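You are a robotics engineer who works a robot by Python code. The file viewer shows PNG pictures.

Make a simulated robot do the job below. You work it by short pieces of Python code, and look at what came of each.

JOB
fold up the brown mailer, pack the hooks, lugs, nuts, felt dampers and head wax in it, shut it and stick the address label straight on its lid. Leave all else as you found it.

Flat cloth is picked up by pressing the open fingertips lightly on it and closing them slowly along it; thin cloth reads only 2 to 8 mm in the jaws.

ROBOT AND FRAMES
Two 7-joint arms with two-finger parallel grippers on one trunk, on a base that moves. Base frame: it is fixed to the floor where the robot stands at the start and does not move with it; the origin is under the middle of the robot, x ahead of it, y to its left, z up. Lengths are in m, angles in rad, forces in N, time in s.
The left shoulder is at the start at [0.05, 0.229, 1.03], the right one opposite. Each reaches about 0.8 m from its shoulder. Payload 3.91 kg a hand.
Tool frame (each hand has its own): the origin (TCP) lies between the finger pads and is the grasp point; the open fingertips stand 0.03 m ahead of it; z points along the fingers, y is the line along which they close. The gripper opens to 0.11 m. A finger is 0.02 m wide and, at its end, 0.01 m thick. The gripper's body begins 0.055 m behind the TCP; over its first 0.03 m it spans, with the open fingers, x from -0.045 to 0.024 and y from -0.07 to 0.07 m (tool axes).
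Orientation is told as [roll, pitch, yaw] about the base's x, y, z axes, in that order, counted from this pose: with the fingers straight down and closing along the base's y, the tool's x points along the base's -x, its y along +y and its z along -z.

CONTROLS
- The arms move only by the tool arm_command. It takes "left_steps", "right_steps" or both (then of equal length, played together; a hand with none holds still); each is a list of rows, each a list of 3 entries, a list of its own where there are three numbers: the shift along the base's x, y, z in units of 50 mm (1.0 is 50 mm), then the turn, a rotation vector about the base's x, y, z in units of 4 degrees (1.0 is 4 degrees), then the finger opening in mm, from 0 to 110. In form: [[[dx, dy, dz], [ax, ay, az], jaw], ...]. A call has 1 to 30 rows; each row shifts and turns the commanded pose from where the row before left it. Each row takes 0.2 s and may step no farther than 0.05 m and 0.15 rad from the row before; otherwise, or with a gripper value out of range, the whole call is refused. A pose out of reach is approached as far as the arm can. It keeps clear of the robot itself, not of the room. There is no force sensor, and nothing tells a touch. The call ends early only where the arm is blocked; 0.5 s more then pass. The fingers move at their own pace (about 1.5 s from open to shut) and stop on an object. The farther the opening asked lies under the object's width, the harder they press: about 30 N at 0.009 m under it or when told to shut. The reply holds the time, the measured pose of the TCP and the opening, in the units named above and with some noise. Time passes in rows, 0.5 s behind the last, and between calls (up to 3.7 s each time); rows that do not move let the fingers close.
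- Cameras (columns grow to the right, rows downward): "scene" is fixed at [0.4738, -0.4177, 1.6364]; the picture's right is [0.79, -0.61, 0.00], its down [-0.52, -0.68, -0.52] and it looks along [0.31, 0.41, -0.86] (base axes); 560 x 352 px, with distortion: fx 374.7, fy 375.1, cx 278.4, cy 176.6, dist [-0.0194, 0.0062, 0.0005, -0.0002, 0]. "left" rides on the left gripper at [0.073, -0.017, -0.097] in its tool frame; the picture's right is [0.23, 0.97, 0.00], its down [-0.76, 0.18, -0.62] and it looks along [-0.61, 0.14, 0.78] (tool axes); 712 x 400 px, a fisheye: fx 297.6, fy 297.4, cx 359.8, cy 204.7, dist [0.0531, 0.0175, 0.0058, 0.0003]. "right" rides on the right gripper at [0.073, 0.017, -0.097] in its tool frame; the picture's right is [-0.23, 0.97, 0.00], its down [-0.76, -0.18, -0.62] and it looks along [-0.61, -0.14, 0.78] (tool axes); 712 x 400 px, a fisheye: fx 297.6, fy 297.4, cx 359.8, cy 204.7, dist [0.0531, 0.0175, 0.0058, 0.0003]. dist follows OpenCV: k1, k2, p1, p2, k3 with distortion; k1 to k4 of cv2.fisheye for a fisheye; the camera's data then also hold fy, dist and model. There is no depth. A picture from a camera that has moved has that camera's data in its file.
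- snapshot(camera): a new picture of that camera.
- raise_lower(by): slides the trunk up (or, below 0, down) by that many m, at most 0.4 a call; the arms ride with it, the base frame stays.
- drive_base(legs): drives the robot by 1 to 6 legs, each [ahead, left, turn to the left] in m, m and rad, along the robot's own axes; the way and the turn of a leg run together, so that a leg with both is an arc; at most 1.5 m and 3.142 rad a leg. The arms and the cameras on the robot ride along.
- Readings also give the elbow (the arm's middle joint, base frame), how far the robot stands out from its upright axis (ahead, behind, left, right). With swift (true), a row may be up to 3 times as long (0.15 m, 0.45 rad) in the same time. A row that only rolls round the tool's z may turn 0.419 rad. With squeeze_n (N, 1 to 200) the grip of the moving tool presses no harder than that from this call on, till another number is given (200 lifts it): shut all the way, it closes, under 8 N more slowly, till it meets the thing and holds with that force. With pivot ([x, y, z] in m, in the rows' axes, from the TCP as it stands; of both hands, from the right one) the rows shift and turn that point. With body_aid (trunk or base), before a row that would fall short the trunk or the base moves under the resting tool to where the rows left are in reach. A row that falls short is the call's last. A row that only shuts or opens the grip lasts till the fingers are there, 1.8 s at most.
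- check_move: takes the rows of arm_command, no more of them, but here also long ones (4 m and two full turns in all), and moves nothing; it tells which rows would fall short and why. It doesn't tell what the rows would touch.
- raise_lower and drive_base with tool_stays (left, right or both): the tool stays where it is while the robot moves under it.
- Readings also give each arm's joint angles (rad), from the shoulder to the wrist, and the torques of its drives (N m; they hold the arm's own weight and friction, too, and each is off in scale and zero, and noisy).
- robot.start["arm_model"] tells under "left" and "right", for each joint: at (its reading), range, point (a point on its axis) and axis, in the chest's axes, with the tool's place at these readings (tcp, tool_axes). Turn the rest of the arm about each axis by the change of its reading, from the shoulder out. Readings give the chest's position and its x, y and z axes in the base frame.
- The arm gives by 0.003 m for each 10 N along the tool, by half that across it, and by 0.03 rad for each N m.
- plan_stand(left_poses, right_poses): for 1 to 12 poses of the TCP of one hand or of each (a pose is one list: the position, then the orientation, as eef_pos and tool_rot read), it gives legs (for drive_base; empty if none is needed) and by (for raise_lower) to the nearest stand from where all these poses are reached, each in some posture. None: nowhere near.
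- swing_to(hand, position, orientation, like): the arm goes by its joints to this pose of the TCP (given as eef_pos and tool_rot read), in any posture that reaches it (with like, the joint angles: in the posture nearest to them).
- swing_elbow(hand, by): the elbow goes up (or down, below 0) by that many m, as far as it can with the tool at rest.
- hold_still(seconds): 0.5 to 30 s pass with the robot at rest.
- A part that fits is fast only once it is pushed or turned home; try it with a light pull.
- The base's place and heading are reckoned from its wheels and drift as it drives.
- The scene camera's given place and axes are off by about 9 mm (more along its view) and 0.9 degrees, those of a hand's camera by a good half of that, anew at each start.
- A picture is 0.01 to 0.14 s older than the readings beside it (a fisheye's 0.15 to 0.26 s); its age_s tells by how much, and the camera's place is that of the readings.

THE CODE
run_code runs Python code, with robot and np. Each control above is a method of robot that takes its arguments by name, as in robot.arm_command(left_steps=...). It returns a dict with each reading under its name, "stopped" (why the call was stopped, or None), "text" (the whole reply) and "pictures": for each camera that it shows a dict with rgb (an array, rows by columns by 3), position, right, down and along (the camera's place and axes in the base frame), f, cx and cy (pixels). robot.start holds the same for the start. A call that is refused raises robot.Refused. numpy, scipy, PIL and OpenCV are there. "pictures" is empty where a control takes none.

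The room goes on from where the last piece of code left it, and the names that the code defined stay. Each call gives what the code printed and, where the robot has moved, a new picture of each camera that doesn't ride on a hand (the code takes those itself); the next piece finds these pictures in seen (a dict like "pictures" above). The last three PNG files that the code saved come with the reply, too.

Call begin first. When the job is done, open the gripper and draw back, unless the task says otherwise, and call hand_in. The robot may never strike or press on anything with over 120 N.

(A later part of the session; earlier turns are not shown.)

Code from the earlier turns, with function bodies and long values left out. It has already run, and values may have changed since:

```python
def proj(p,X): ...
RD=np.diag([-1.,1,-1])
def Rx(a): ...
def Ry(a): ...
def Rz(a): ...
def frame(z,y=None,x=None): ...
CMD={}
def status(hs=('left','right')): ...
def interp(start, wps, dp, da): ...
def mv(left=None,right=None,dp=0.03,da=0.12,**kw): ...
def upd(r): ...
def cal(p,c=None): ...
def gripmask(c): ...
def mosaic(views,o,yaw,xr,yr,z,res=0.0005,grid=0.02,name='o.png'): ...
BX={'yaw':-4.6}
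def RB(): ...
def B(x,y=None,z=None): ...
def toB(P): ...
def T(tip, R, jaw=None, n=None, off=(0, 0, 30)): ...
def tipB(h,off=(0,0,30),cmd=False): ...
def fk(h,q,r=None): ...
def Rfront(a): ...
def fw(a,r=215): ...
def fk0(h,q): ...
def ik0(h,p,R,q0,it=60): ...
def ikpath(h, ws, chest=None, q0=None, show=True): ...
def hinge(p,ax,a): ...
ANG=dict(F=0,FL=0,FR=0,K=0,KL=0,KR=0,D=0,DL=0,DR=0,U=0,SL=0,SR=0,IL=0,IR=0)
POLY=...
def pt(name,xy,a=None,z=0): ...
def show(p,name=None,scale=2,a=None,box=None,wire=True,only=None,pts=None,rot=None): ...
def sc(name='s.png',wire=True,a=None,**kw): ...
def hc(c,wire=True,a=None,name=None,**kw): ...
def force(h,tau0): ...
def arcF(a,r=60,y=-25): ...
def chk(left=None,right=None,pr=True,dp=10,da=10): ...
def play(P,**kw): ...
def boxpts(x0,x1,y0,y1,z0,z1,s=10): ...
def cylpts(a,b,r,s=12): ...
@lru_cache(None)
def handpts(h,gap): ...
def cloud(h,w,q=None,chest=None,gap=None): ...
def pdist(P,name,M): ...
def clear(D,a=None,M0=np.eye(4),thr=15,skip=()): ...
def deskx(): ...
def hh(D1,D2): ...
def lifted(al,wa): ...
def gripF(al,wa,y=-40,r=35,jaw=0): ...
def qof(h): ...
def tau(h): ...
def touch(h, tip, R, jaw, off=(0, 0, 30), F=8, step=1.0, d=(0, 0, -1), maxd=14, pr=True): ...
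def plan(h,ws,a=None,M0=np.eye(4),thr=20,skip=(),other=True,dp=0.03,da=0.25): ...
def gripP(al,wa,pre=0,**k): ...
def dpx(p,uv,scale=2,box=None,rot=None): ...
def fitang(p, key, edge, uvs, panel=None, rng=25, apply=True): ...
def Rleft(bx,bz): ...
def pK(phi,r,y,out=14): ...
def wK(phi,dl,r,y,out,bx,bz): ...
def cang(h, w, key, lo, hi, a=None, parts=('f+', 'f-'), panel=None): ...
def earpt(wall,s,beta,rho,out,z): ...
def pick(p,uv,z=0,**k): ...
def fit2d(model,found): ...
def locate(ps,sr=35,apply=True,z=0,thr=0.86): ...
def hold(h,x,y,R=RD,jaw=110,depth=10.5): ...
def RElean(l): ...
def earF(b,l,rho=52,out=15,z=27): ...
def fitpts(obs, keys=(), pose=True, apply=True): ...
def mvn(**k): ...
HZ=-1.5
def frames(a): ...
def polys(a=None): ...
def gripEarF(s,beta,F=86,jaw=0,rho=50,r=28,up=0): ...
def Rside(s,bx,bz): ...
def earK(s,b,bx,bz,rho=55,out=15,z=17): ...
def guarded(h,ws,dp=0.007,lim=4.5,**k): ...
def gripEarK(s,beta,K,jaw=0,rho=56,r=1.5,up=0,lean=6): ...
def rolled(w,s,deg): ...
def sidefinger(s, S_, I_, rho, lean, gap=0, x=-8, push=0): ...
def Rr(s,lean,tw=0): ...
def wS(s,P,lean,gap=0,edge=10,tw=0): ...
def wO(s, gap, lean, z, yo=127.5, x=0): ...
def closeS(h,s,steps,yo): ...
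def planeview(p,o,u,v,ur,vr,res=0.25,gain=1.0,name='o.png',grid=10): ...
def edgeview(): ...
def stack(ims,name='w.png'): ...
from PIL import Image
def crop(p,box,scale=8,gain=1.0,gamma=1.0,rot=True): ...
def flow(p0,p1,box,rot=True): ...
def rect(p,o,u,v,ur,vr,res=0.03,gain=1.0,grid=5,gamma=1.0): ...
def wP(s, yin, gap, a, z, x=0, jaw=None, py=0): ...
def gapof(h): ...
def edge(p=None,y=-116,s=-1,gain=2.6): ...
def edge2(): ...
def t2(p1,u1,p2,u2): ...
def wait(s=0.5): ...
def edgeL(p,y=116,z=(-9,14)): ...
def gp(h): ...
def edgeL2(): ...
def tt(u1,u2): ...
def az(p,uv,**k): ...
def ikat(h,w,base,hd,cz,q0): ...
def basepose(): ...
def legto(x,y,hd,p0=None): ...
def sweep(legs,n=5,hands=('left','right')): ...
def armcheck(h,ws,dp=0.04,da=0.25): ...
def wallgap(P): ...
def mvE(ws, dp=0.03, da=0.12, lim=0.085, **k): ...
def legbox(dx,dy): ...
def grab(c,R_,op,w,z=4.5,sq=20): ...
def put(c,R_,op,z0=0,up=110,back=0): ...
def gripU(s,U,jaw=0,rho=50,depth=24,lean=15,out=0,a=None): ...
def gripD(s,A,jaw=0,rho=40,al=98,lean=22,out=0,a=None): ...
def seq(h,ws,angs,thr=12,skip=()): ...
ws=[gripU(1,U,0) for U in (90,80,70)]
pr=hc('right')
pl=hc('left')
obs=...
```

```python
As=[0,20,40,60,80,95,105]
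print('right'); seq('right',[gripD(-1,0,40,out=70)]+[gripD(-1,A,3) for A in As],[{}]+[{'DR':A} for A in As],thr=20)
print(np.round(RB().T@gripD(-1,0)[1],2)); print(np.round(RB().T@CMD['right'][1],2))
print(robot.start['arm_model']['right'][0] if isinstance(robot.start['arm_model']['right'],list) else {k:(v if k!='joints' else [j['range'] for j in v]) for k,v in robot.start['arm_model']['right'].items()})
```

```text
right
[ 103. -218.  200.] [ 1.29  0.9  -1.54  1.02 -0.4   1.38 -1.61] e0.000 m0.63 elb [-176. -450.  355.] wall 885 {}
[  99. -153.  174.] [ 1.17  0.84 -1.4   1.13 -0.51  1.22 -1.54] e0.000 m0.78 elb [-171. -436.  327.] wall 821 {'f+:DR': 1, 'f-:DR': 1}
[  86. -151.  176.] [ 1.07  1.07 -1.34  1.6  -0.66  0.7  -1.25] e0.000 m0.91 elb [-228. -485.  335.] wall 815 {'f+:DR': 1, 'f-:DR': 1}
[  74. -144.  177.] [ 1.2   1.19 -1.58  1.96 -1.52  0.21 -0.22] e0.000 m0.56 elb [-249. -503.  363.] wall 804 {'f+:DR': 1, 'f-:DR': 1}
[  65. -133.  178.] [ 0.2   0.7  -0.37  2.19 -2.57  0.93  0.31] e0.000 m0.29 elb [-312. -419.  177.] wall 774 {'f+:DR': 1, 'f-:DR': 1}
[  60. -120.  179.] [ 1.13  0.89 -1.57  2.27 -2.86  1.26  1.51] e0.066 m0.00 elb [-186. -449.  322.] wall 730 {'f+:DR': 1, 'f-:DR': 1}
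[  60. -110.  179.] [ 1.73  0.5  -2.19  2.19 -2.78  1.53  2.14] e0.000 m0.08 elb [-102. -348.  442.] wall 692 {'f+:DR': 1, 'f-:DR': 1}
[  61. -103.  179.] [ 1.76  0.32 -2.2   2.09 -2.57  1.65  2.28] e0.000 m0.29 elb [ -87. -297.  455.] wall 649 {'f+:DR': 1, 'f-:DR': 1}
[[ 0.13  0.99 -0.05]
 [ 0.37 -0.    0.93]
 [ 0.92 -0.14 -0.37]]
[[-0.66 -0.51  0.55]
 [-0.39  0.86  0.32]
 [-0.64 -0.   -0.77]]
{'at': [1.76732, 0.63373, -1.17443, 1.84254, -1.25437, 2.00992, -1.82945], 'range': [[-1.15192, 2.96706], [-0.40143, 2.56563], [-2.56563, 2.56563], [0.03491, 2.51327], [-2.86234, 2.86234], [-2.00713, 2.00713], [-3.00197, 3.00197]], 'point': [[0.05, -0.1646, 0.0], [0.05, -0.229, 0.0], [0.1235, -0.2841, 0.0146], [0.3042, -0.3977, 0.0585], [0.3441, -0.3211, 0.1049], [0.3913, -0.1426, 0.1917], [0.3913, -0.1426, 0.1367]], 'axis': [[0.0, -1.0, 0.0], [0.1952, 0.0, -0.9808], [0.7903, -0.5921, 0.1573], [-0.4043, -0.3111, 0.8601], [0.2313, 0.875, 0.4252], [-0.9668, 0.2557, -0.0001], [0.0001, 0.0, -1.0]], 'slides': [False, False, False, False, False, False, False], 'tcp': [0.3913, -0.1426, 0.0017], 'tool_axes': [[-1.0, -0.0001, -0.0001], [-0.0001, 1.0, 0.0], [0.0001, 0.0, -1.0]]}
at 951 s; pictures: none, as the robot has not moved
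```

```python
def gripD2(s,A,jaw=0,rho=40,al=98,lean=22,out=0,a=None,cam=1):
    n='DL' if s>0 else 'DR'; a=dict(a or ANG); a[n]=A; M=frames(a)[n]; e=s*M[:3,1]; up=M[:3,0]
    z=-e*np.cos(np.radians(lean))-up*np.sin(np.radians(lean))
    tip=(M@np.array([157+al,s*(113+rho),HZ,1]))[:3]-z*out
    return T(tip,frame(z,x=cam*up),jaw)
As=[0,15,30,45,60,75,90,105]
for cam,lean in ((-1,22),(-1,40),(1,40)):
    print('cam',cam,'lean',lean)
    seq('right',[gripD2(-1,0,40,out=70,cam=cam,lean=lean)]+[gripD2(-1,A,3,cam=cam,lean=lean) for A in As]+[gripD2(-1,70,36,cam=cam,lean=lean),gripD2(-1,70,36,cam=cam,lean=lean,out=70)],[{}]+[{'DR':A} for A in As]+[{'DR':70}]*2,thr=20)
```

```text
cam -1 lean 22
[ 103. -218.  200.] [ 0.76  0.51 -0.08  1.02 -1.48  1.85 -3.  ] e0.424 m0.00 elb [-178. -368.  228.] wall 880 {}
[  99. -153.  174.] [ 0.68  0.4  -0.1   1.14 -1.53  1.74 -3.  ] e0.411 m0.00 elb [-185. -339.  202.] wall 821 {'f+:DR': 1, 'f-:DR': 1}
[  89. -152.  175.] [ 0.47  0.49 -0.09  1.5  -1.56  1.46 -3.  ] e0.334 m0.00 elb [-239. -366.  174.] wall 817 {'f+:DR': 1, 'f-:DR': 1}
[  79. -148.  176.] [ 0.34  0.75 -0.29  1.79 -1.57  0.99 -3.  ] e0.242 m0.00 elb [-282. -431.  200.] wall 810 {'f+:DR': 1, 'f-:DR': 1}
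[  71. -141.  178.] [ 1.33  1.19 -1.75  2.03 -2.35  0.19 -2.48] e0.000 m0.49 elb [-244. -503.  376.] wall 801 {'f+:DR': 1, 'f-:DR': 1}
[  65. -133.  178.] [ 0.48  0.99 -0.78  2.19 -2.67  0.75 -2.41] e0.000 m0.19 elb [-278. -475.  256.] wall 771 {'f+:DR': 1, 'f-:DR': 1}
[  61. -123.  179.] [ 0.69  0.9  -1.07  2.27 -2.86  1.13 -1.99] e0.055 m0.00 elb [-237. -453.  257.] wall 739 {'f+:DR': 1, 'f-:DR': 1}
[  60. -113.  179.] [ 1.73  0.58 -2.21  2.22 -2.86  1.44 -1.05] e0.002 m0.00 elb [-113. -372.  441.] wall 708 {'f+:DR': 1, 'f-:DR': 1}
[  61. -103.  179.] [ 1.83  0.27 -2.27  2.09 -2.52  1.6  -0.79] e0.000 m0.29 elb [ -88. -282.  475.] wall 648 {'f+:DR': 1, 'f-:DR': 1}
[  62. -127.  179.] [ 0.59  0.93 -0.94  2.25 -2.86  1.   -2.12] e0.026 m0.00 elb [-255. -461.  252.] wall 750 {'f+:DR': 17, 'f-:DR': 17}
[   5. -149.  213.] [ 0.25  0.95 -0.56  2.5  -2.86  1.12 -2.28] e0.000 m0.00 elb [-311. -471.  231.] wall 769 {}
cam -1 lean 40
[ 105. -207.  218.] [ 0.92  0.62 -0.4   1.15 -1.49  1.8  -3.  ] e0.380 m0.00 elb [-163. -391.  270.] wall 871 {}
[  99. -153.  174.] [ 0.83  0.55 -0.44  1.22 -1.54  1.67 -3.  ] e0.372 m0.00 elb [-169. -373.  242.] wall 818 {'f+:DR': 1, 'f-:DR': 1}
[  89. -152.  175.] [ 0.7   0.69 -0.48  1.53 -1.56  1.42 -3.  ] e0.277 m0.00 elb [-207. -412.  236.] wall 814 {'f+:DR': 1, 'f-:DR': 1}
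[  79. -148.  176.] [ 0.79  0.95 -0.8   1.78 -1.57  1.02 -3.  ] e0.161 m0.00 elb [-228. -465.  286.] wall 808 {'f+:DR': 1, 'f-:DR': 1}
[  71. -141.  178.] [ 1.54  1.09 -1.79  1.98 -1.78  0.57 -2.88] e0.000 m0.13 elb [-214. -487.  401.] wall 786 {'f+:DR': 1, 'f-:DR': 1}
[  65. -133.  178.] [ 1.44  1.04 -1.67  2.11 -2.25  0.81 -2.26] e0.000 m0.40 elb [-203. -478.  386.] wall 759 {'f+:DR': 1, 'f-:DR': 1}
[  61. -123.  179.] [ 1.42  0.91 -1.65  2.17 -2.46  1.13 -1.86] e0.000 m0.34 elb [-172. -451.  378.] wall 734 {'f+:DR': 1, 'f-:DR': 1, 'body:U': 18}
[  60. -113.  179.] [ 1.62  0.7  -1.87  2.14 -2.44  1.34 -1.45] e0.000 m0.37 elb [-129. -401.  417.] wall 709 {'f+:DR': 1, 'f-:DR': 1, 'body:U': 10}
[  61. -103.  179.] [ 1.76  0.46 -2.01  2.03 -2.28  1.48 -1.14] e0.000 m0.49 elb [ -99. -337.  455.] wall 670 {'f+:DR': 1, 'f-:DR': 1, 'body:U': 0}
[  62. -127.  179.] [ 1.42  0.96 -1.66  2.16 -2.41  1.02 -1.98] e0.000 m0.35 elb [-184. -462.  381.] wall 742 {'f+:DR': 18, 'f-:DR': 17}
[  18. -145.  230.] [ 1.5   1.1  -1.57  2.36 -2.28  1.13 -2.  ] e0.000 m0.15 elb [-215. -488.  399.] wall 758 {}
cam 1 lean 40
[ 105. -207.  218.] [ 1.47  0.89 -1.57  1.15 -0.71  1.36 -1.35] e0.000 m0.65 elb [-166. -446.  389.] wall 871 {}
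[  99. -153.  174.] [ 1.31  0.82 -1.46  1.22 -0.83  1.23 -1.28] e0.000 m0.78 elb [-158. -432.  356.] wall 818 {'f+:DR': 1, 'f-:DR': 1}
[  89. -152.  175.] [ 1.25  0.97 -1.39  1.53 -1.01  0.97 -0.92] e0.000 m0.99 elb [-193. -465.  353.] wall 814 {'f+:DR': 1, 'f-:DR': 1}
[  79. -148.  176.] [ 1.22  1.07 -1.38  1.78 -1.34  0.76 -0.44] e0.000 m0.73 elb [-217. -483.  357.] wall 808 {'f+:DR': 1, 'f-:DR': 1}
[  71. -141.  178.] [ 1.21  1.09 -1.39  1.98 -1.83  0.72  0.21] e0.000 m0.54 elb [-223. -488.  358.] wall 795 {'f+:DR': 1, 'f-:DR': 1}
[  65. -133.  178.] [ 1.16  1.03 -1.34  2.11 -2.25  0.93  0.76] e0.000 m0.40 elb [-212. -477.  344.] wall 765 {'f+:DR': 1, 'f-:DR': 1}
[  61. -123.  179.] [ 1.31  0.91 -1.53  2.17 -2.47  1.17  1.22] e0.000 m0.34 elb [-177. -452.  359.] wall 737 {'f+:DR': 1, 'f-:DR': 1}
[  60. -113.  179.] [ 1.6   0.7  -1.84  2.14 -2.45  1.35  1.67] e0.000 m0.37 elb [-129. -403.  412.] wall 709 {'f+:DR': 1, 'f-:DR': 1}
[  61. -103.  179.] [ 1.73  0.47 -1.97  2.03 -2.29  1.5   1.98] e0.000 m0.49 elb [ -99. -340.  447.] wall 671 {'f+:DR': 1, 'f-:DR': 1, 'body:U': 14}
[  62. -127.  179.] [ 1.36  0.96 -1.58  2.16 -2.41  1.04  1.13] e0.000 m0.35 elb [-186. -462.  370.] wall 746 {'f+:DR': 17, 'f-:DR': 18}
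[  18. -145.  230.] [ 1.4   1.09 -1.46  2.36 -2.28  1.16  1.11] e0.000 m0.15 elb [-216. -487.  386.] wall 762 {}
at 951 s; pictures: none, as the robot has not moved
```

```python
ws=[T([0,-270,230],Rx(15)@Rz(-20)@Ry(-15)@RD,60),T([60,-260,230],Rx(40)@Rz(-75)@RD,44),gripD2(-1,0,44,out=60,lean=35)]
print(plan('right',ws))
```

```text
every row is in reach
True
at 951 s; pictures: scene
```

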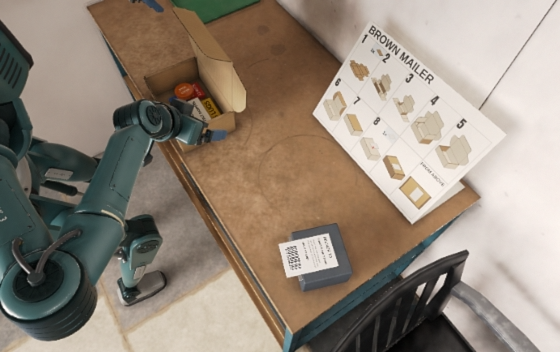

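```python
mv(right=ws,squeeze_n=30); pr=hc('right'); status()
```

```text
left pos [0.7539 0.478  1.0292] rpy [-81.9  26.8  10.6] gap 40.1 err mm [-0.3 -2.3  0.8] rerr [ 0.3  0.1 -0.1] 
    q [0.644, 0.92, -0.698, 1.7, 2.389, -0.899, 0.719] tau [10.43, 4.55, 6.31, 3.0, 0.82, 0.17, 0.0] elb [0.4711, 0.8131, 1.028]
right pos [0.7846 0.074  0.9883] rpy [ -13.3   54.3 -107.4] gap 44.1 err mm [ 0.9  0.6 -0.6] rerr [-0.  -0.   0.1] 
    q [1.569, 0.874, -1.859, 1.129, -0.436, 1.271, -1.522] tau [9.28, 0.66, 6.68, -0.02, 0.5, -0.02, -0.05] elb [0.4895, -0.1086, 1.173]
t 956.3 stopped None chest [0.2594, 0.3602, 1.1788]
at 956 s; pictures: scene, right.png
```

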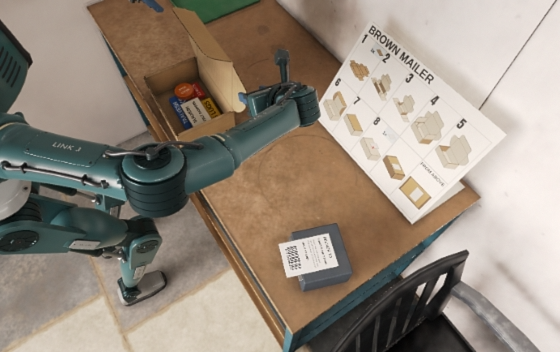

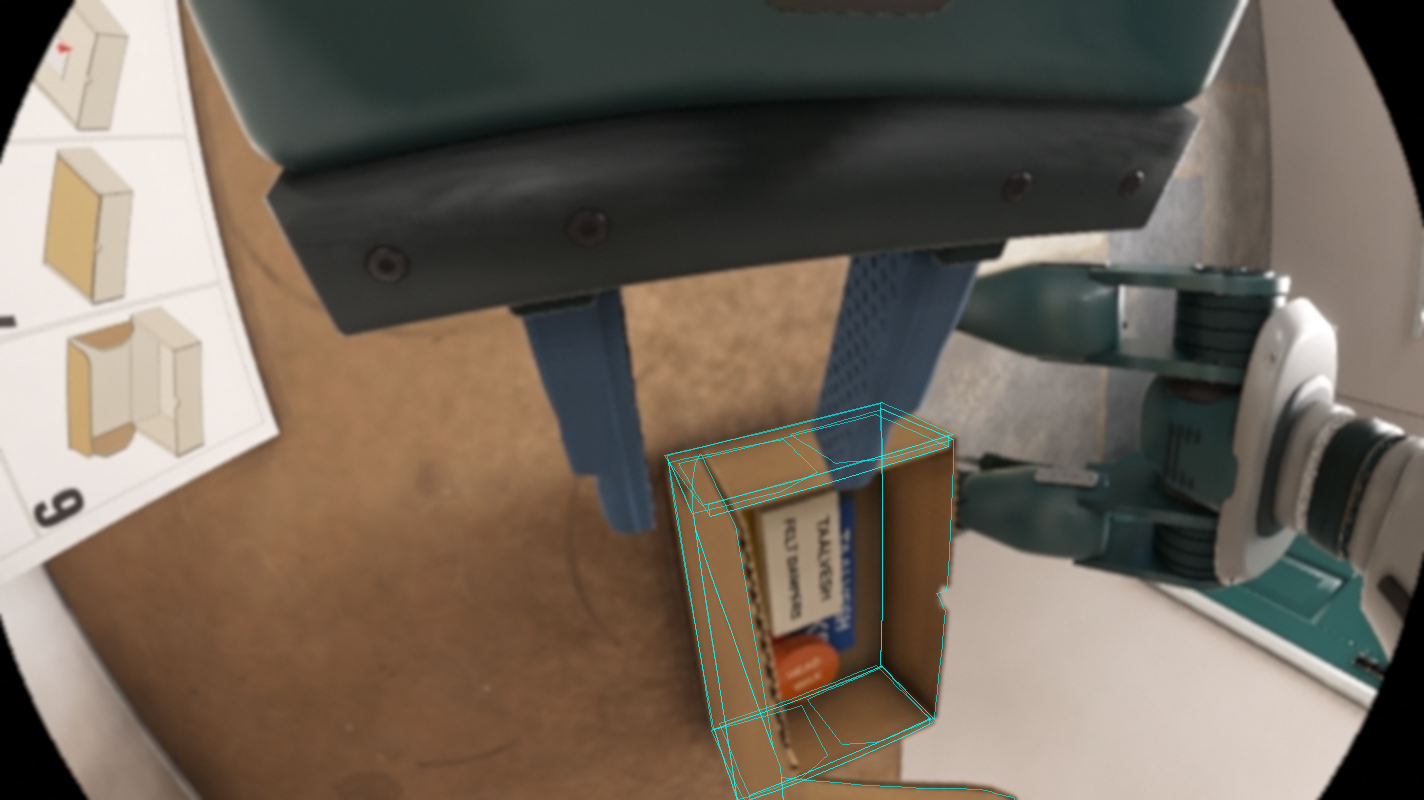

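```python
Image.fromarray(crop(pr,(300,190,500,400),5)).save('c.png')
q=cal(pr)
for n,xy in (('DR',(224,-181.5)),('DR',(281,-181.5)),('DR',(304,-113)),('DR',(185,-155))):
    uv=proj(q,B(pt(n,xy,z=-1))); print(n,xy,((np.array([711,399])-uv)*2).round())
```

```text
DR (224, -181.5) [700. 451.]
DR (281, -181.5) [735. 523.]
DR (304, -113) [774. 747.]
DR (185, -155) [693. 475.]
at 956 s; pictures: c.png
```

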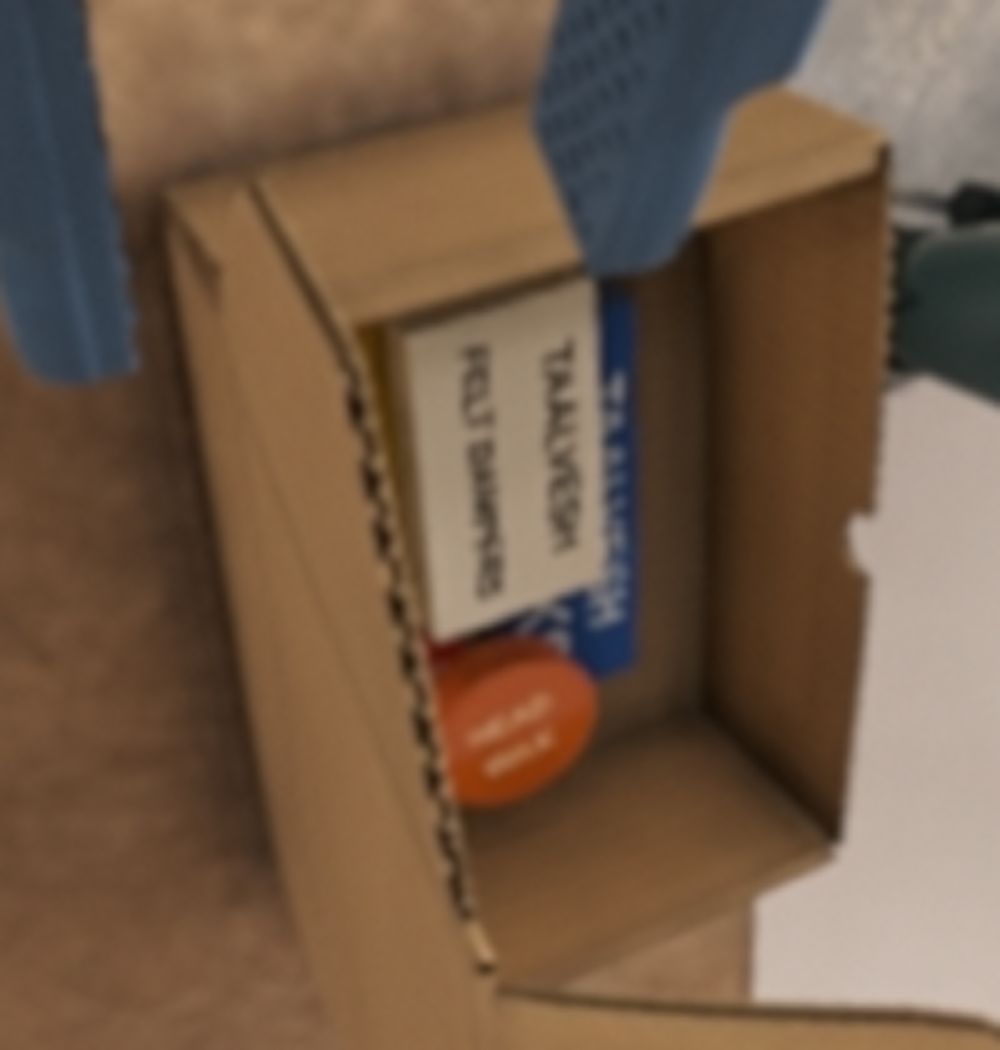

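```python
S=lambda x,y:((300+x/5)*2,(190+y/5)*2)
obs2=[(pr,'DR',(224,-181.5),S(250,180)),(pr,'DR',(281,-181.5),S(348,350)),(pr,'DR',(304,-113),S(488,965)),(pr,'SR',(80.5,-124.5),S(163,190),-1.5),(pr,'SR',(-80.5,-124.5),S(790,85),-1.5),(pr,'SR',(-80.5,-202),S(885,140),-1.5),(pr,'SL',(-80.5,202),S(835,858),-1.5)]
fitpts(obs2,keys=('D','DR'),apply=False)
fitpts(obs2[:2]+obs2[3:],keys=('D',),apply=False)
fitpts(obs2,keys=('D','DR'),pose=False,apply=False)
```

```text
pose [-1.   1.4 -0.6] {'D': -0.6, 'DR': -4.3} px [ 0.6  2.  11.9  1.3 16.7  0.5  1.3]
pose [-0.3  1.1 -0.5] {'D': -2.7} px [ 2.2  1.6  0.9 17.2  0.2  1.5]
pose [-0.  0. -0.] {'D': 0.2, 'DR': -3.1} px [ 0.7  1.8 11.9  1.1 18.4  1.5  1.3]
at 956 s; pictures: none, as the robot has not moved
```

```python
BX['o']=B(-0.5,1,0); BX['yaw']-=0.3; ANG['D']=-1.5
G=lambda s,A,j,**k: gripD2(s,A,j,lean=35,**k)
mv(right=G(-1,0,44),dp=0.015); mv(right=G(-1,0,4.5))
print(gp('right'))
mv(right=[G(-1,A,4.5) for A in (10,20,30,40,50)],dp=0.012,da=0.09)
ANG['DR']=47
pr=hc('right'); pl=hc('left'); status()
```

```text
4.0
left pos [0.754  0.4779 1.0291] rpy [-82.   26.7  10.7] gap 40.1 err mm [-0.2 -2.4  0.7] rerr [ 0.2  0.1 -0. ] 
    q [0.66, 0.93, -0.714, 1.703, 2.403, -0.892, 0.719] tau [10.57, 4.77, 6.27, 3.05, 0.77, 0.23, 0.01] elb [0.4722, 0.8151, 1.0292]
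right pos [0.7365 0.1516 0.9611] rpy [  -6.9   49.6 -152.2] gap 4.6 err mm [ 0.5 -0.8  0.1] rerr [ 0.1 -0.1  0.2] 
    q [0.787, 1.058, -0.962, 2.077, -2.122, 0.798, 0.353] tau [6.27, 5.07, 6.96, 3.46, -0.02, -0.83, -0.04] elb [0.4032, -0.1384, 1.0663]
t 962.5 stopped None chest [0.2601, 0.36, 1.1747]
at 963 s; pictures: scene, right.png, left.png
```

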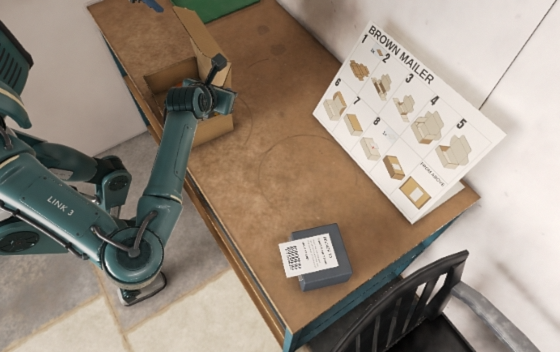

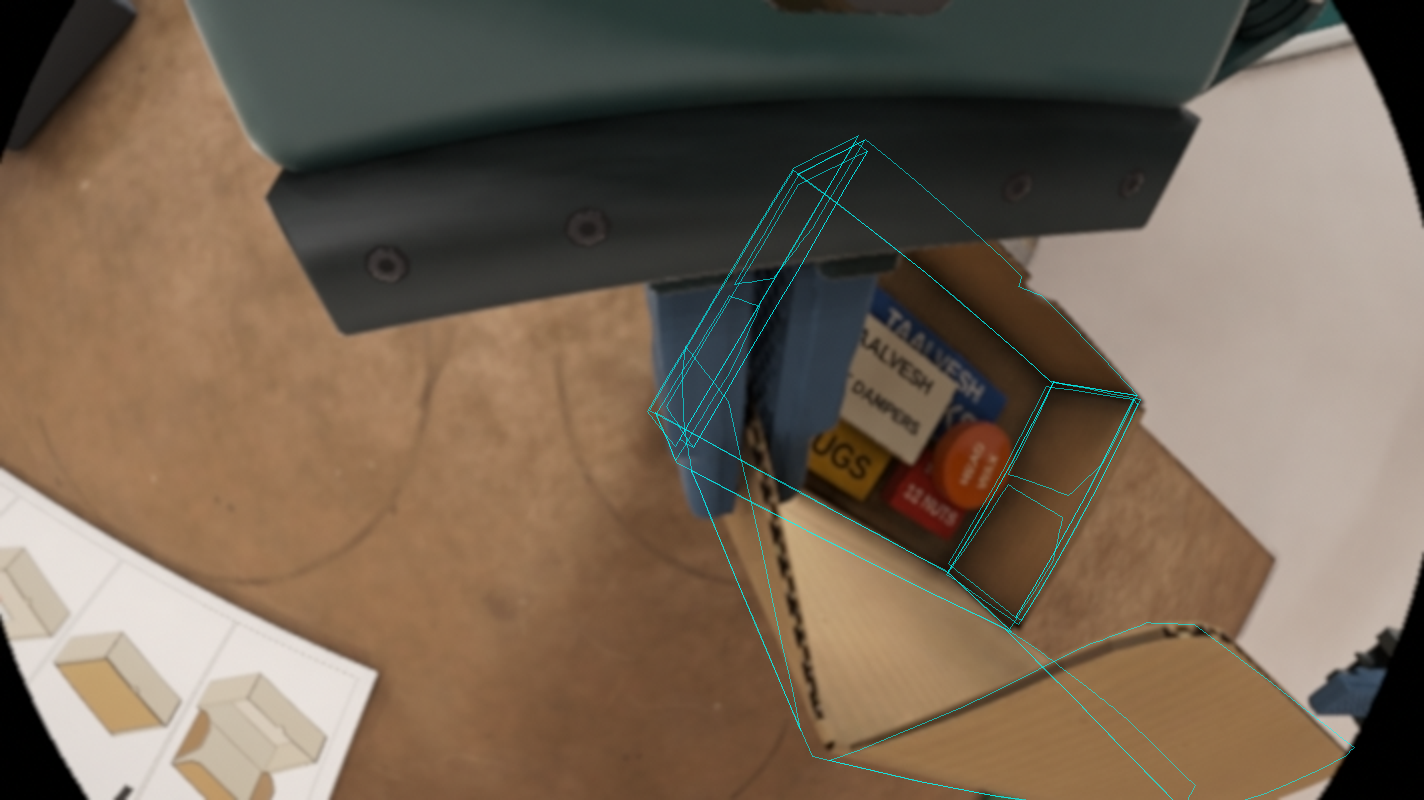

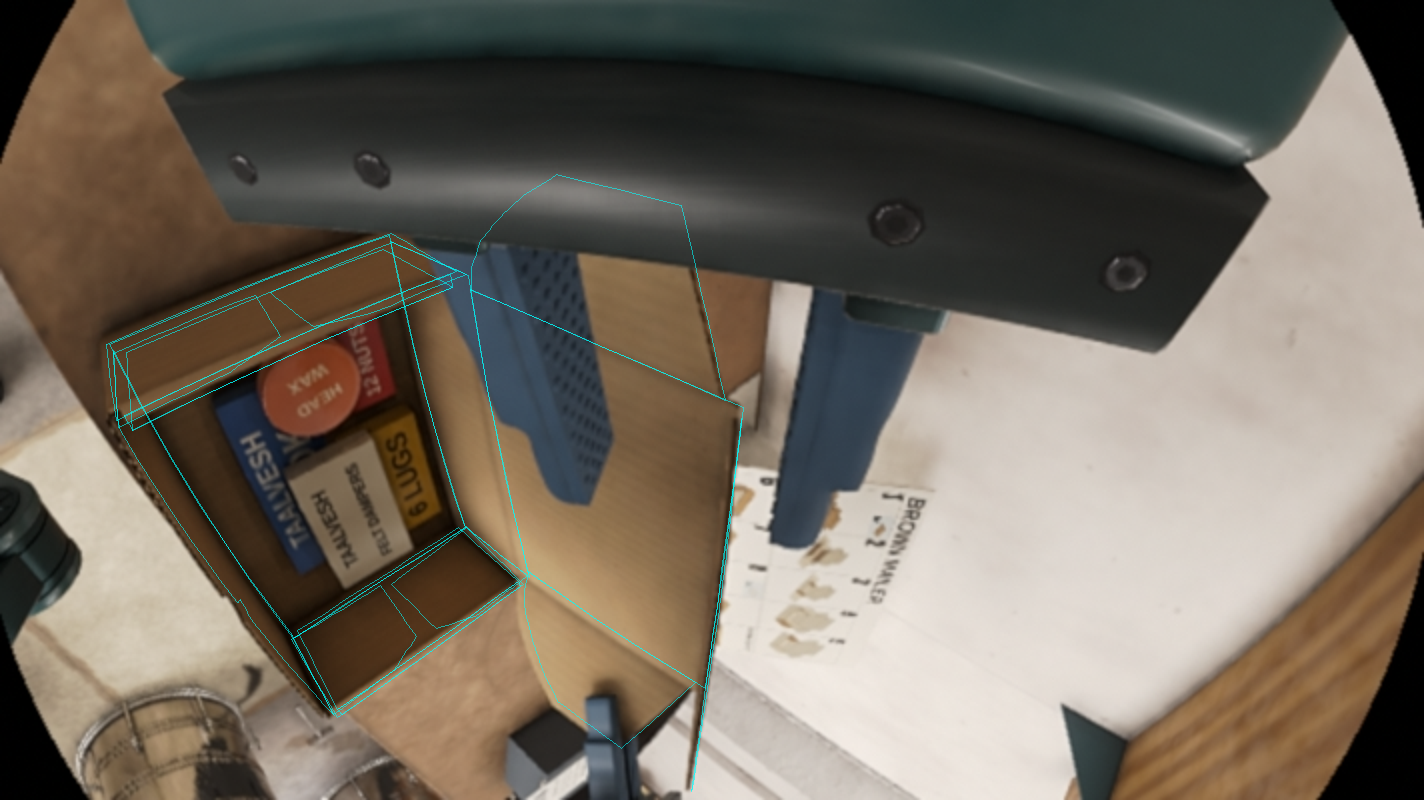

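```python
ws=[G(-1,A,4.5) for A in (60,70,80,90,100,108)]
seq('right',ws[-2:],[{'DR':100},{'DR':108}],thr=30)
mv(right=ws,dp=0.012,da=0.09)
ANG['DR']=104
pr=hc('right'); pl=hc('left'); status()
```

```text
[  59. -106.  179.] [ 1.71  0.51 -2.02  2.12 -2.47  1.5   2.01] e0.000 m0.39 elb [-100. -353.  440.] wall 680 {'f+:DR': 2, 'f-:DR': 1, 'body:U': 26}
[  60. -101.  179.] [ 1.75  0.38 -2.05  2.03 -2.34  1.57  2.14] e0.000 m0.43 elb [ -89. -316.  454.] wall 650 {'f+:DR': 2, 'f-:D': 28, 'f-:DR': 1, 'body:U': 18}
left pos [0.7539 0.4779 1.0292] rpy [-81.9  26.8  10.5] gap 40.1 err mm [-0.3 -2.4  0.8] rerr [ 0.3  0.2 -0.2] 
    q [0.663, 0.932, -0.714, 1.705, 2.403, -0.892, 0.724] tau [10.67, 4.86, 6.54, 3.3, 0.82, 0.23, 0.07] elb [0.4734, 0.8156, 1.0273]
right pos [0.7313 0.2156 0.9618] rpy [  3.2  48.4 157.4] gap 4.1 err mm [-0.3  0.8 -0.7] rerr [-0.  -0.1 -0.2] 
    q [1.058, 0.463, -1.323, 2.03, -2.85, 1.923, 1.567] tau [7.87, -1.64, 6.79, 2.81, -0.4, -0.13, -0.01] elb [0.536, -0.0086, 1.0374]
t 965.4 stopped None chest [0.2591, 0.3614, 1.1717]
at 965 s; pictures: scene, right.png, left.png
```

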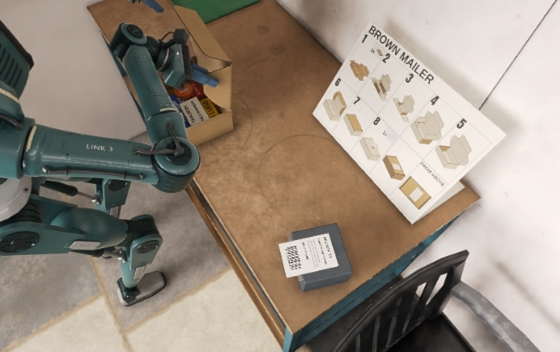

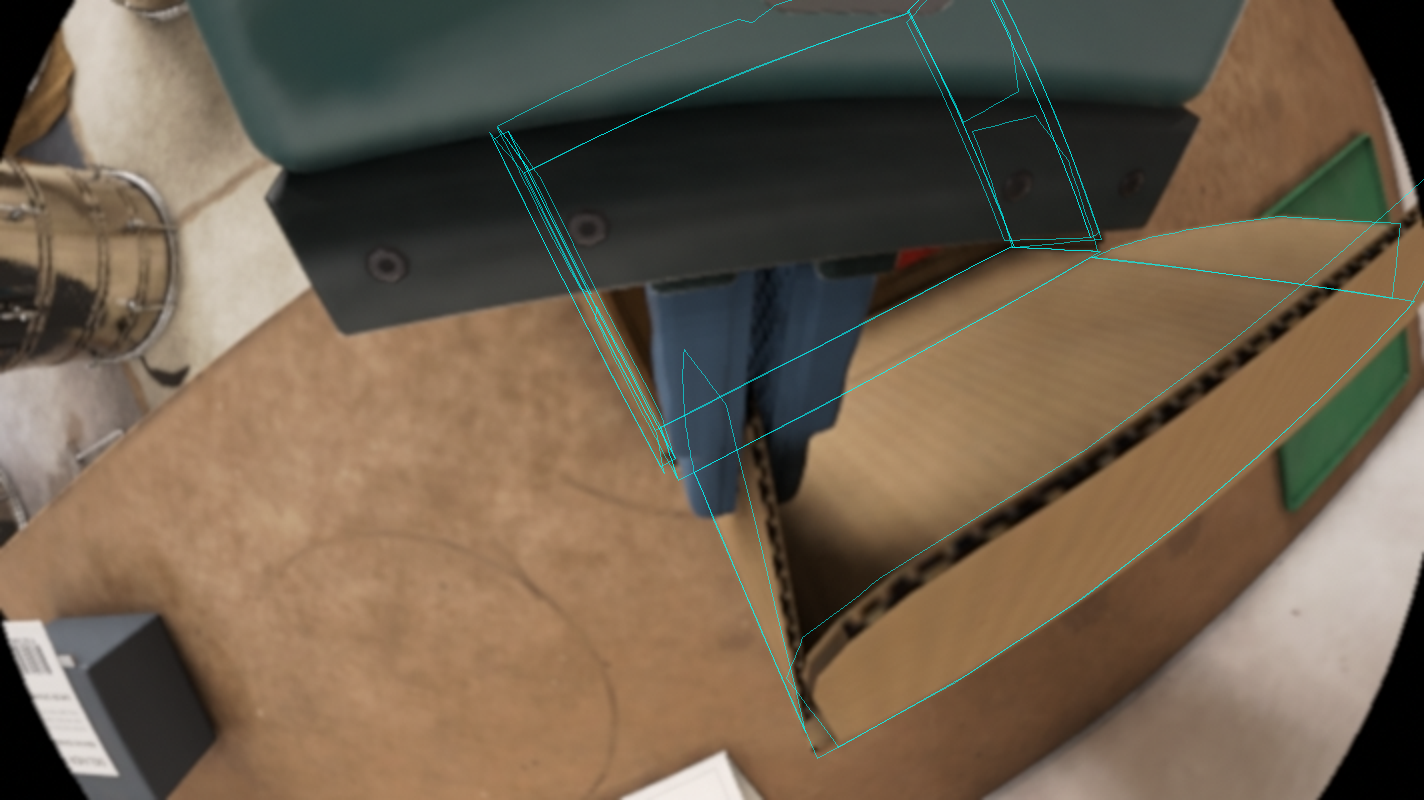

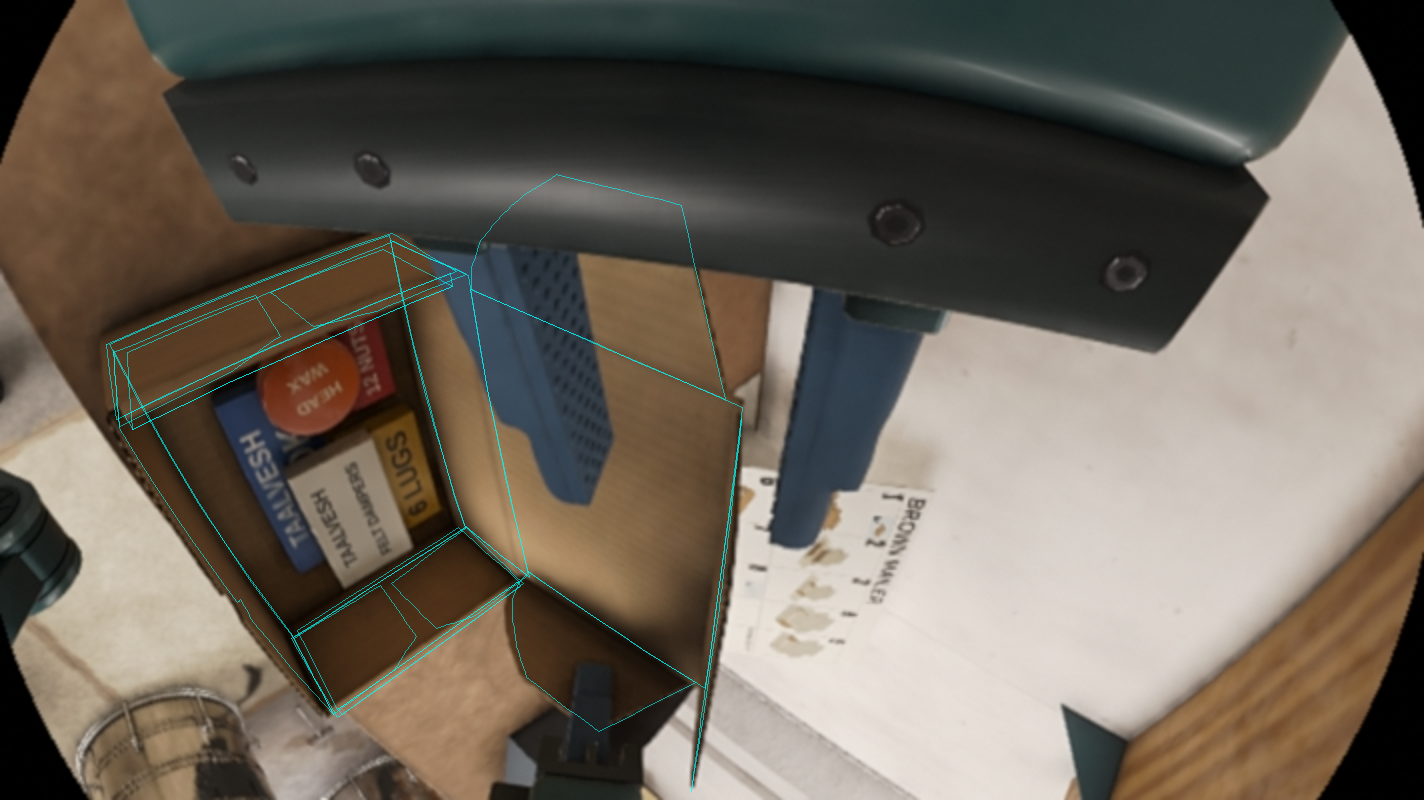

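```python
mv(right=[G(-1,A,4.5) for A in (98,88,76)],dp=0.012,da=0.09)
mv(right=G(-1,76,30))
mv(right=G(-1,76,30,out=50),dp=0.015)
ANG['DR']=72
pr=hc('right'); pl=hc('left'); status()
As=[0,15,30,45,60,75,90,108]
print(np.round(RB().T@CMD['left'][1],2)); print(np.round(RB().T@G(1,0,3)[1],2))
```

```text
left pos [0.7541 0.4781 1.029 ] rpy [-81.9  26.7  10.5] gap 40.1 err mm [-0.1 -2.2  0.6] rerr [ 0.3  0.1 -0.2] 
    q [0.661, 0.93, -0.714, 1.705, 2.403, -0.892, 0.721] tau [10.5, 4.33, 6.33, 2.83, 0.78, 0.24, 0.01] elb [0.4708, 0.8156, 1.0272]
right pos [0.6882 0.174  0.9964] rpy [  -2.9   48.2 -175.1] gap 30.5 err mm [-1.  -0.2  0.5] rerr [0.2 0.  0.1] 
    q [1.194, 0.991, -1.384, 2.389, -2.59, 1.306, 1.285] tau [5.84, 1.62, 6.52, 1.87, -0.51, -0.18, -0.02] elb [0.448, -0.1321, 1.1087]
t 969.2 stopped None chest [0.2592, 0.3595, 1.1747]
[[-0.85 -0.46  0.24]
 [-0.27 -0.01 -0.96]
 [ 0.45 -0.89 -0.12]]
[[ 0.1  -0.99 -0.07]
 [-0.57  0.   -0.82]
 [ 0.81  0.12 -0.57]]
at 969 s; pictures: scene, right.png, left.png
```

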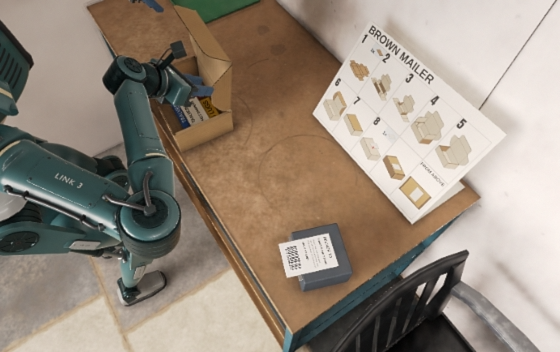

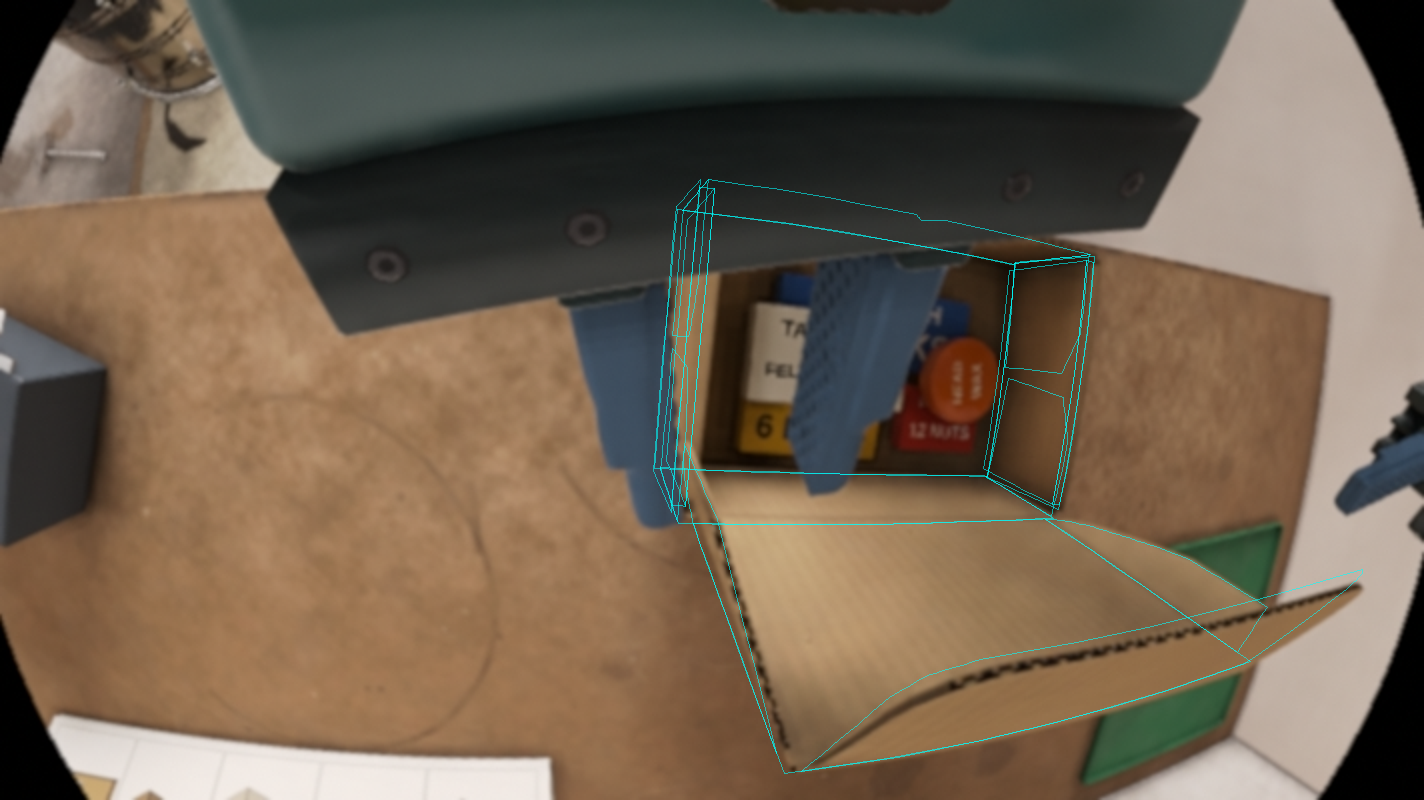

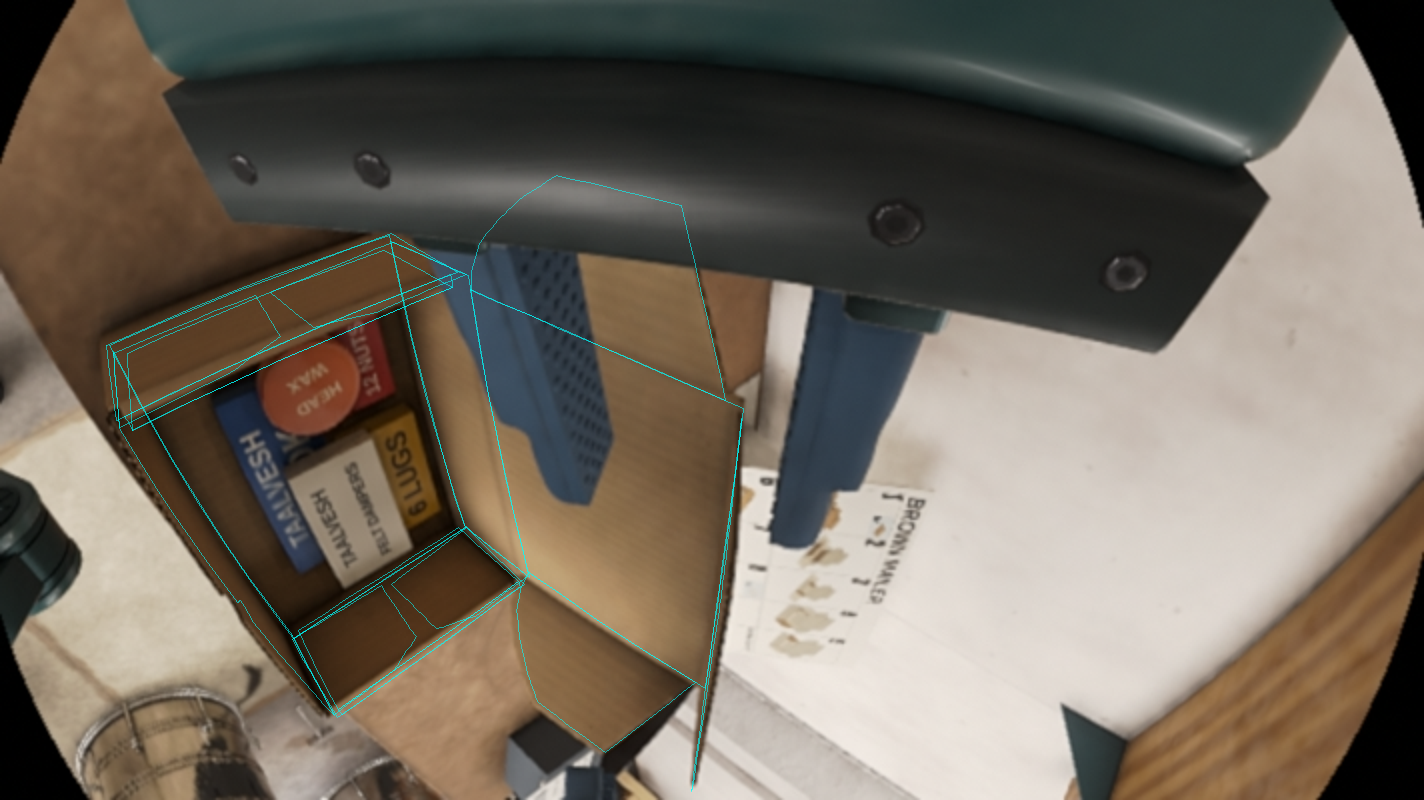

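```python
ANG['DR']=73; ANG['U']=60
wr=T([0,-230,215],RB().T@G(-1,30,30)[1],60)
print(plan('right',wr))
wl=[T([75,215,235],RB().T@G(1,0,44)[1],44),G(1,0,44,out=60)]
print(plan('left',wl))
seq('left',wl+[G(1,A,4.5) for A in As]+[G(1,76,30),G(1,76,30,out=50)],[{},{}]+[{'DL':A} for A in As]+[{'DL':73}]*2,thr=20)
```

```text
every row is in reach
True
every row is in reach
True
[ 75. 215. 235.] [ 1.13  0.77 -0.94  1.17  2.11 -1.55  1.92] e0.000 m0.45 elb [-204.  440.  322.] wall 172 {}
[102. 202. 208.] [ 1.14  0.65 -0.93  0.99  2.05 -1.57  1.84] e0.000 m0.44 elb [-181.  411.  313.] wall 202 {}
[ 98. 153. 174.] [ 1.04  0.58 -0.9   1.07  1.97 -1.47  1.88] e0.000 m0.54 elb [-181.  394.  287.] wall 219 {'f+:DL': 1, 'f-:DL': 2}
[ 88. 152. 175.] [ 0.92  0.74 -0.87  1.42  1.87 -1.19  2.21] e0.000 m0.79 elb [-222.  433.  276.] wall 180 {'f+:DL': 1, 'f-:DL': 1}
[ 78. 148. 176.] [ 0.96  0.91 -1.05  1.7   1.73 -0.86  2.6 ] e0.000 m0.40 elb [-248.  467.  302.] wall 149 {'f+:DL': 1, 'f-:DL': 2}
[ 70. 141. 177.] [ 0.39  0.03  0.06  1.92  0.7  -1.68  2.6 ] e0.000 m0.33 elb [-275.  243.  131.] wall 332 {'f+:DL': 1, 'f-:DL': 2}
[ 64. 133. 178.] [ 0.3  -0.19  0.06  2.07  0.31 -1.67  2.67] e0.000 m0.21 elb [-298.  172.  126.] wall 377 {'f+:DL': 2, 'f-:DL': 1}
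[ 60. 123. 179.] [ 0.22 -0.33 -0.07  2.14 -0.06 -1.57  2.83] e0.000 m0.08 elb [-322.  129.  129.] wall 404 {'f+:DL': 1, 'f-:DL': 1}
[ 58. 113. 179.] [ 0.16 -0.4  -0.21  2.11 -0.44 -1.47  3.  ] e0.025 m0.00 elb [-339.  103.  134.] wall 412 {'f+:DL': 2, 'f-:DL': 1}
[ 60. 101. 179.] [ 0.16 -0.4  -0.29  1.97 -0.89 -1.42  3.  ] e0.158 m0.00 elb [-339.  102.  134.] wall 413 {'f+:DL': 1, 'f-:DL': 2}
[ 59. 123. 179.] [ 0.21 -0.33 -0.08  2.14 -0.08 -1.56  2.84] e0.000 m0.07 elb [-323.  127.  129.] wall 404 {'f+:DL': 16, 'f-:DL': 11}
[ 23. 133. 212.] [ 0.21 -0.34 -0.09  2.31 -0.09 -1.73  2.84] e0.000 m0.06 elb [-323.  125.  130.] wall 405 {'f-:DL': 16}
at 969 s; pictures: scene
```

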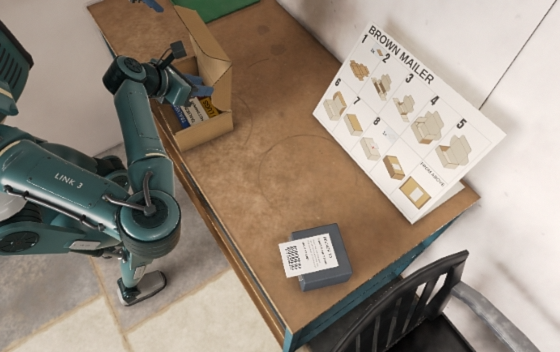

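```python
GL=lambda A,j,**k: gripD2(1,A,j,lean=24,cam=-1,**k)
Rc=RB().T@CMD['left'][1]; Rt=RB().T@GL(0,44)[1]
wl=[T([60,225,245],Rc,44),T([90,225,220],Rt,44),GL(0,44,out=60)]
print(plan('left',wl))
mid=interp(wl[0],[wl[1]],0.03,0.5)
seq('left',[wl[0]]+mid+wl[2:]+[GL(A,4.5) for A in As]+[GL(76,30),GL(76,30,out=50)],[{}]*(2+len(mid))+[{'DL':A} for A in As]+[{'DL':73}]*2,thr=22)
```

```text
every row is in reach
True
Traceback (most recent call last):
  File "code176", line 5, in <module>
    mid=interp(wl[0],[wl[1]],0.03,0.5)
  File "code4", line 31, in interp
    out=[]; p,R,j=start
            ^^^^^
ValueError: too many values to unpack (expected 3)
at 969 s; pictures: scene
```

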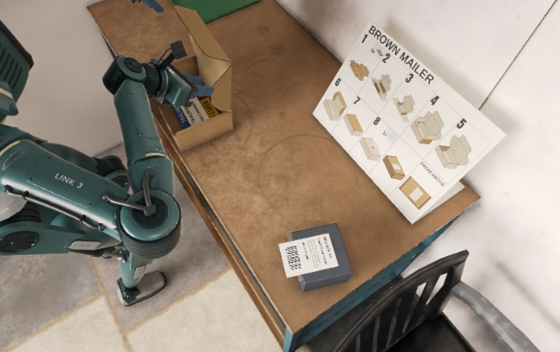

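```python
mid=interp(wl[0][:3],[wl[1]],0.03,0.5)
seq('left',[wl[0]]+mid+wl[2:]+[GL(A,4.5) for A in As]+[GL(76,30),GL(76,30,out=50)],[{}]*(2+len(mid))+[{'DL':A} for A in As]+[{'DL':73}]*2,thr=22)
```

```text
[ 60. 225. 245.] [ 0.49  0.62 -0.1   1.42  2.02 -1.43  0.8 ] e0.000 m0.58 elb [-283.  409.  196.] wall 179 {}
[ 65. 224. 242.] [ 0.59  0.61 -0.18  1.29  2.06 -1.53  0.35] e0.000 m0.48 elb [-260.  407.  209.] wall 179 {}
[ 70. 224. 237.] [ 0.71  0.63 -0.32  1.16  2.11 -1.6  -0.1 ] e0.000 m0.41 elb [-239.  411.  230.] wall 179 {}
[ 76. 224. 232.] [ 0.83  0.64 -0.48  1.05  2.13 -1.65 -0.54] e0.000 m0.36 elb [-220.  414.  253.] wall 181 {}
[ 82. 224. 226.] [ 0.93  0.65 -0.61  0.99  2.13 -1.66 -0.96] e0.000 m0.34 elb [-206.  415.  274.] wall 183 {}
[ 90. 225. 220.] [ 1.    0.66 -0.71  0.97  2.1  -1.64 -1.35] e0.000 m0.36 elb [-199.  417.  288.] wall 187 {}
[101. 208. 198.] [ 1.    0.6  -0.72  0.9   2.06 -1.62 -1.39] e0.000 m0.38 elb [-189.  400.  281.] wall 204 {}
[ 98. 153. 174.] [ 0.91  0.52 -0.68  1.    1.98 -1.52 -1.34] e0.000 m0.48 elb [-190.  380.  255.] wall 232 {'f+:DL': 2, 'f-:DL': 1}
[ 88. 152. 175.] [ 0.68  0.62 -0.52  1.4   1.82 -1.26 -1.03] e0.000 m0.75 elb [-243.  407.  222.] wall 204 {'f+:DL': 2, 'f-:DL': 1}
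[ 78. 148. 176.] [ 0.52  0.71 -0.49  1.7   1.59 -0.99 -0.69] e0.000 m0.81 elb [-284.  427.  211.] wall 183 {'f+:DL': 2, 'f-:DL': 1}
[ 70. 141. 177.] [ 0.45  0.77 -0.54  1.95  1.17 -0.81 -0.18] e0.000 m0.57 elb [-307.  440.  212.] wall 172 {'f+:DL': 1, 'f-:DL': 1}
[ 64. 133. 178.] [ 0.38  0.69 -0.55  2.11  0.62 -0.93  0.31] e0.000 m0.40 elb [-313.  418.  188.] wall 193 {'f+:DL': 1, 'f-:DL': 2}
[ 60. 123. 179.] [ 0.36  0.51 -0.62  2.19  0.18 -1.19  0.59] e0.000 m0.32 elb [-306.  373.  158.] wall 234 {'f+:DL': 1, 'f-:DL': 2}
[ 58. 113. 179.] [ 0.33  0.27 -0.67  2.16 -0.21 -1.43  0.68] e0.000 m0.35 elb [-300.  301.  130.] wall 302 {'f+:DL': 1, 'f-:DL': 2}
[ 60. 101. 179.] [ 0.3  -0.04 -0.69  1.99 -0.66 -1.57  0.72] e0.000 m0.36 elb [-303.  204.  120.] wall 377 {'f+:DL': 2, 'f-:DL': 1, 'body:U': 19}
[ 59. 123. 179.] [ 0.27  0.38 -0.51  2.19  0.14 -1.23  0.44] e0.000 m0.32 elb [-320.  335.  134.] wall 268 {'f+:DL': 11, 'f-:DL': 16}
[ 18. 134. 204.] [ 0.26  0.49 -0.52  2.37  0.17 -1.33  0.54] e0.000 m0.14 elb [-330.  367.  146.] wall 239 {'f+:DL': 17}
at 969 s; pictures: none, as the robot has not moved
```

```python
mv(right=wr)
mvE(wl)
pr=hc('right'); pl=hc('left'); status()
```

```text
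elbow gaps [178, 195, 210, 230, 237, 245, 264]
left pos [0.8338 0.5307 0.9744] rpy [-17.  -65.  -81.2] gap 43.8 err mm [-0.4 -2.3  0.2] rerr [0.  0.1 0.3] 
    q [0.955, 0.564, -0.599, 0.93, 1.963, -1.655, -1.353] tau [14.33, 2.8, 4.34, 4.2, 0.9, 0.16, 0.07] elb [0.5627, 0.7261, 1.031]
right pos [0.6639 0.0635 0.997 ] rpy [  -9.6   51.3 -134.6] gap 60.6 err mm [ 0.3 -0.2 -0.6] rerr [ 0.1 -0.2  0.1] 
    q [1.194, 1.503, -1.381, 2.044, -1.012, 0.698, -0.754] tau [4.78, 4.71, 7.49, 1.13, 0.39, -0.41, -0.03] elb [0.3107, -0.1819, 1.1619]
t 978.4 stopped None chest [0.2599, 0.3612, 1.1741]
at 978 s; pictures: scene, right.png, left.png
```

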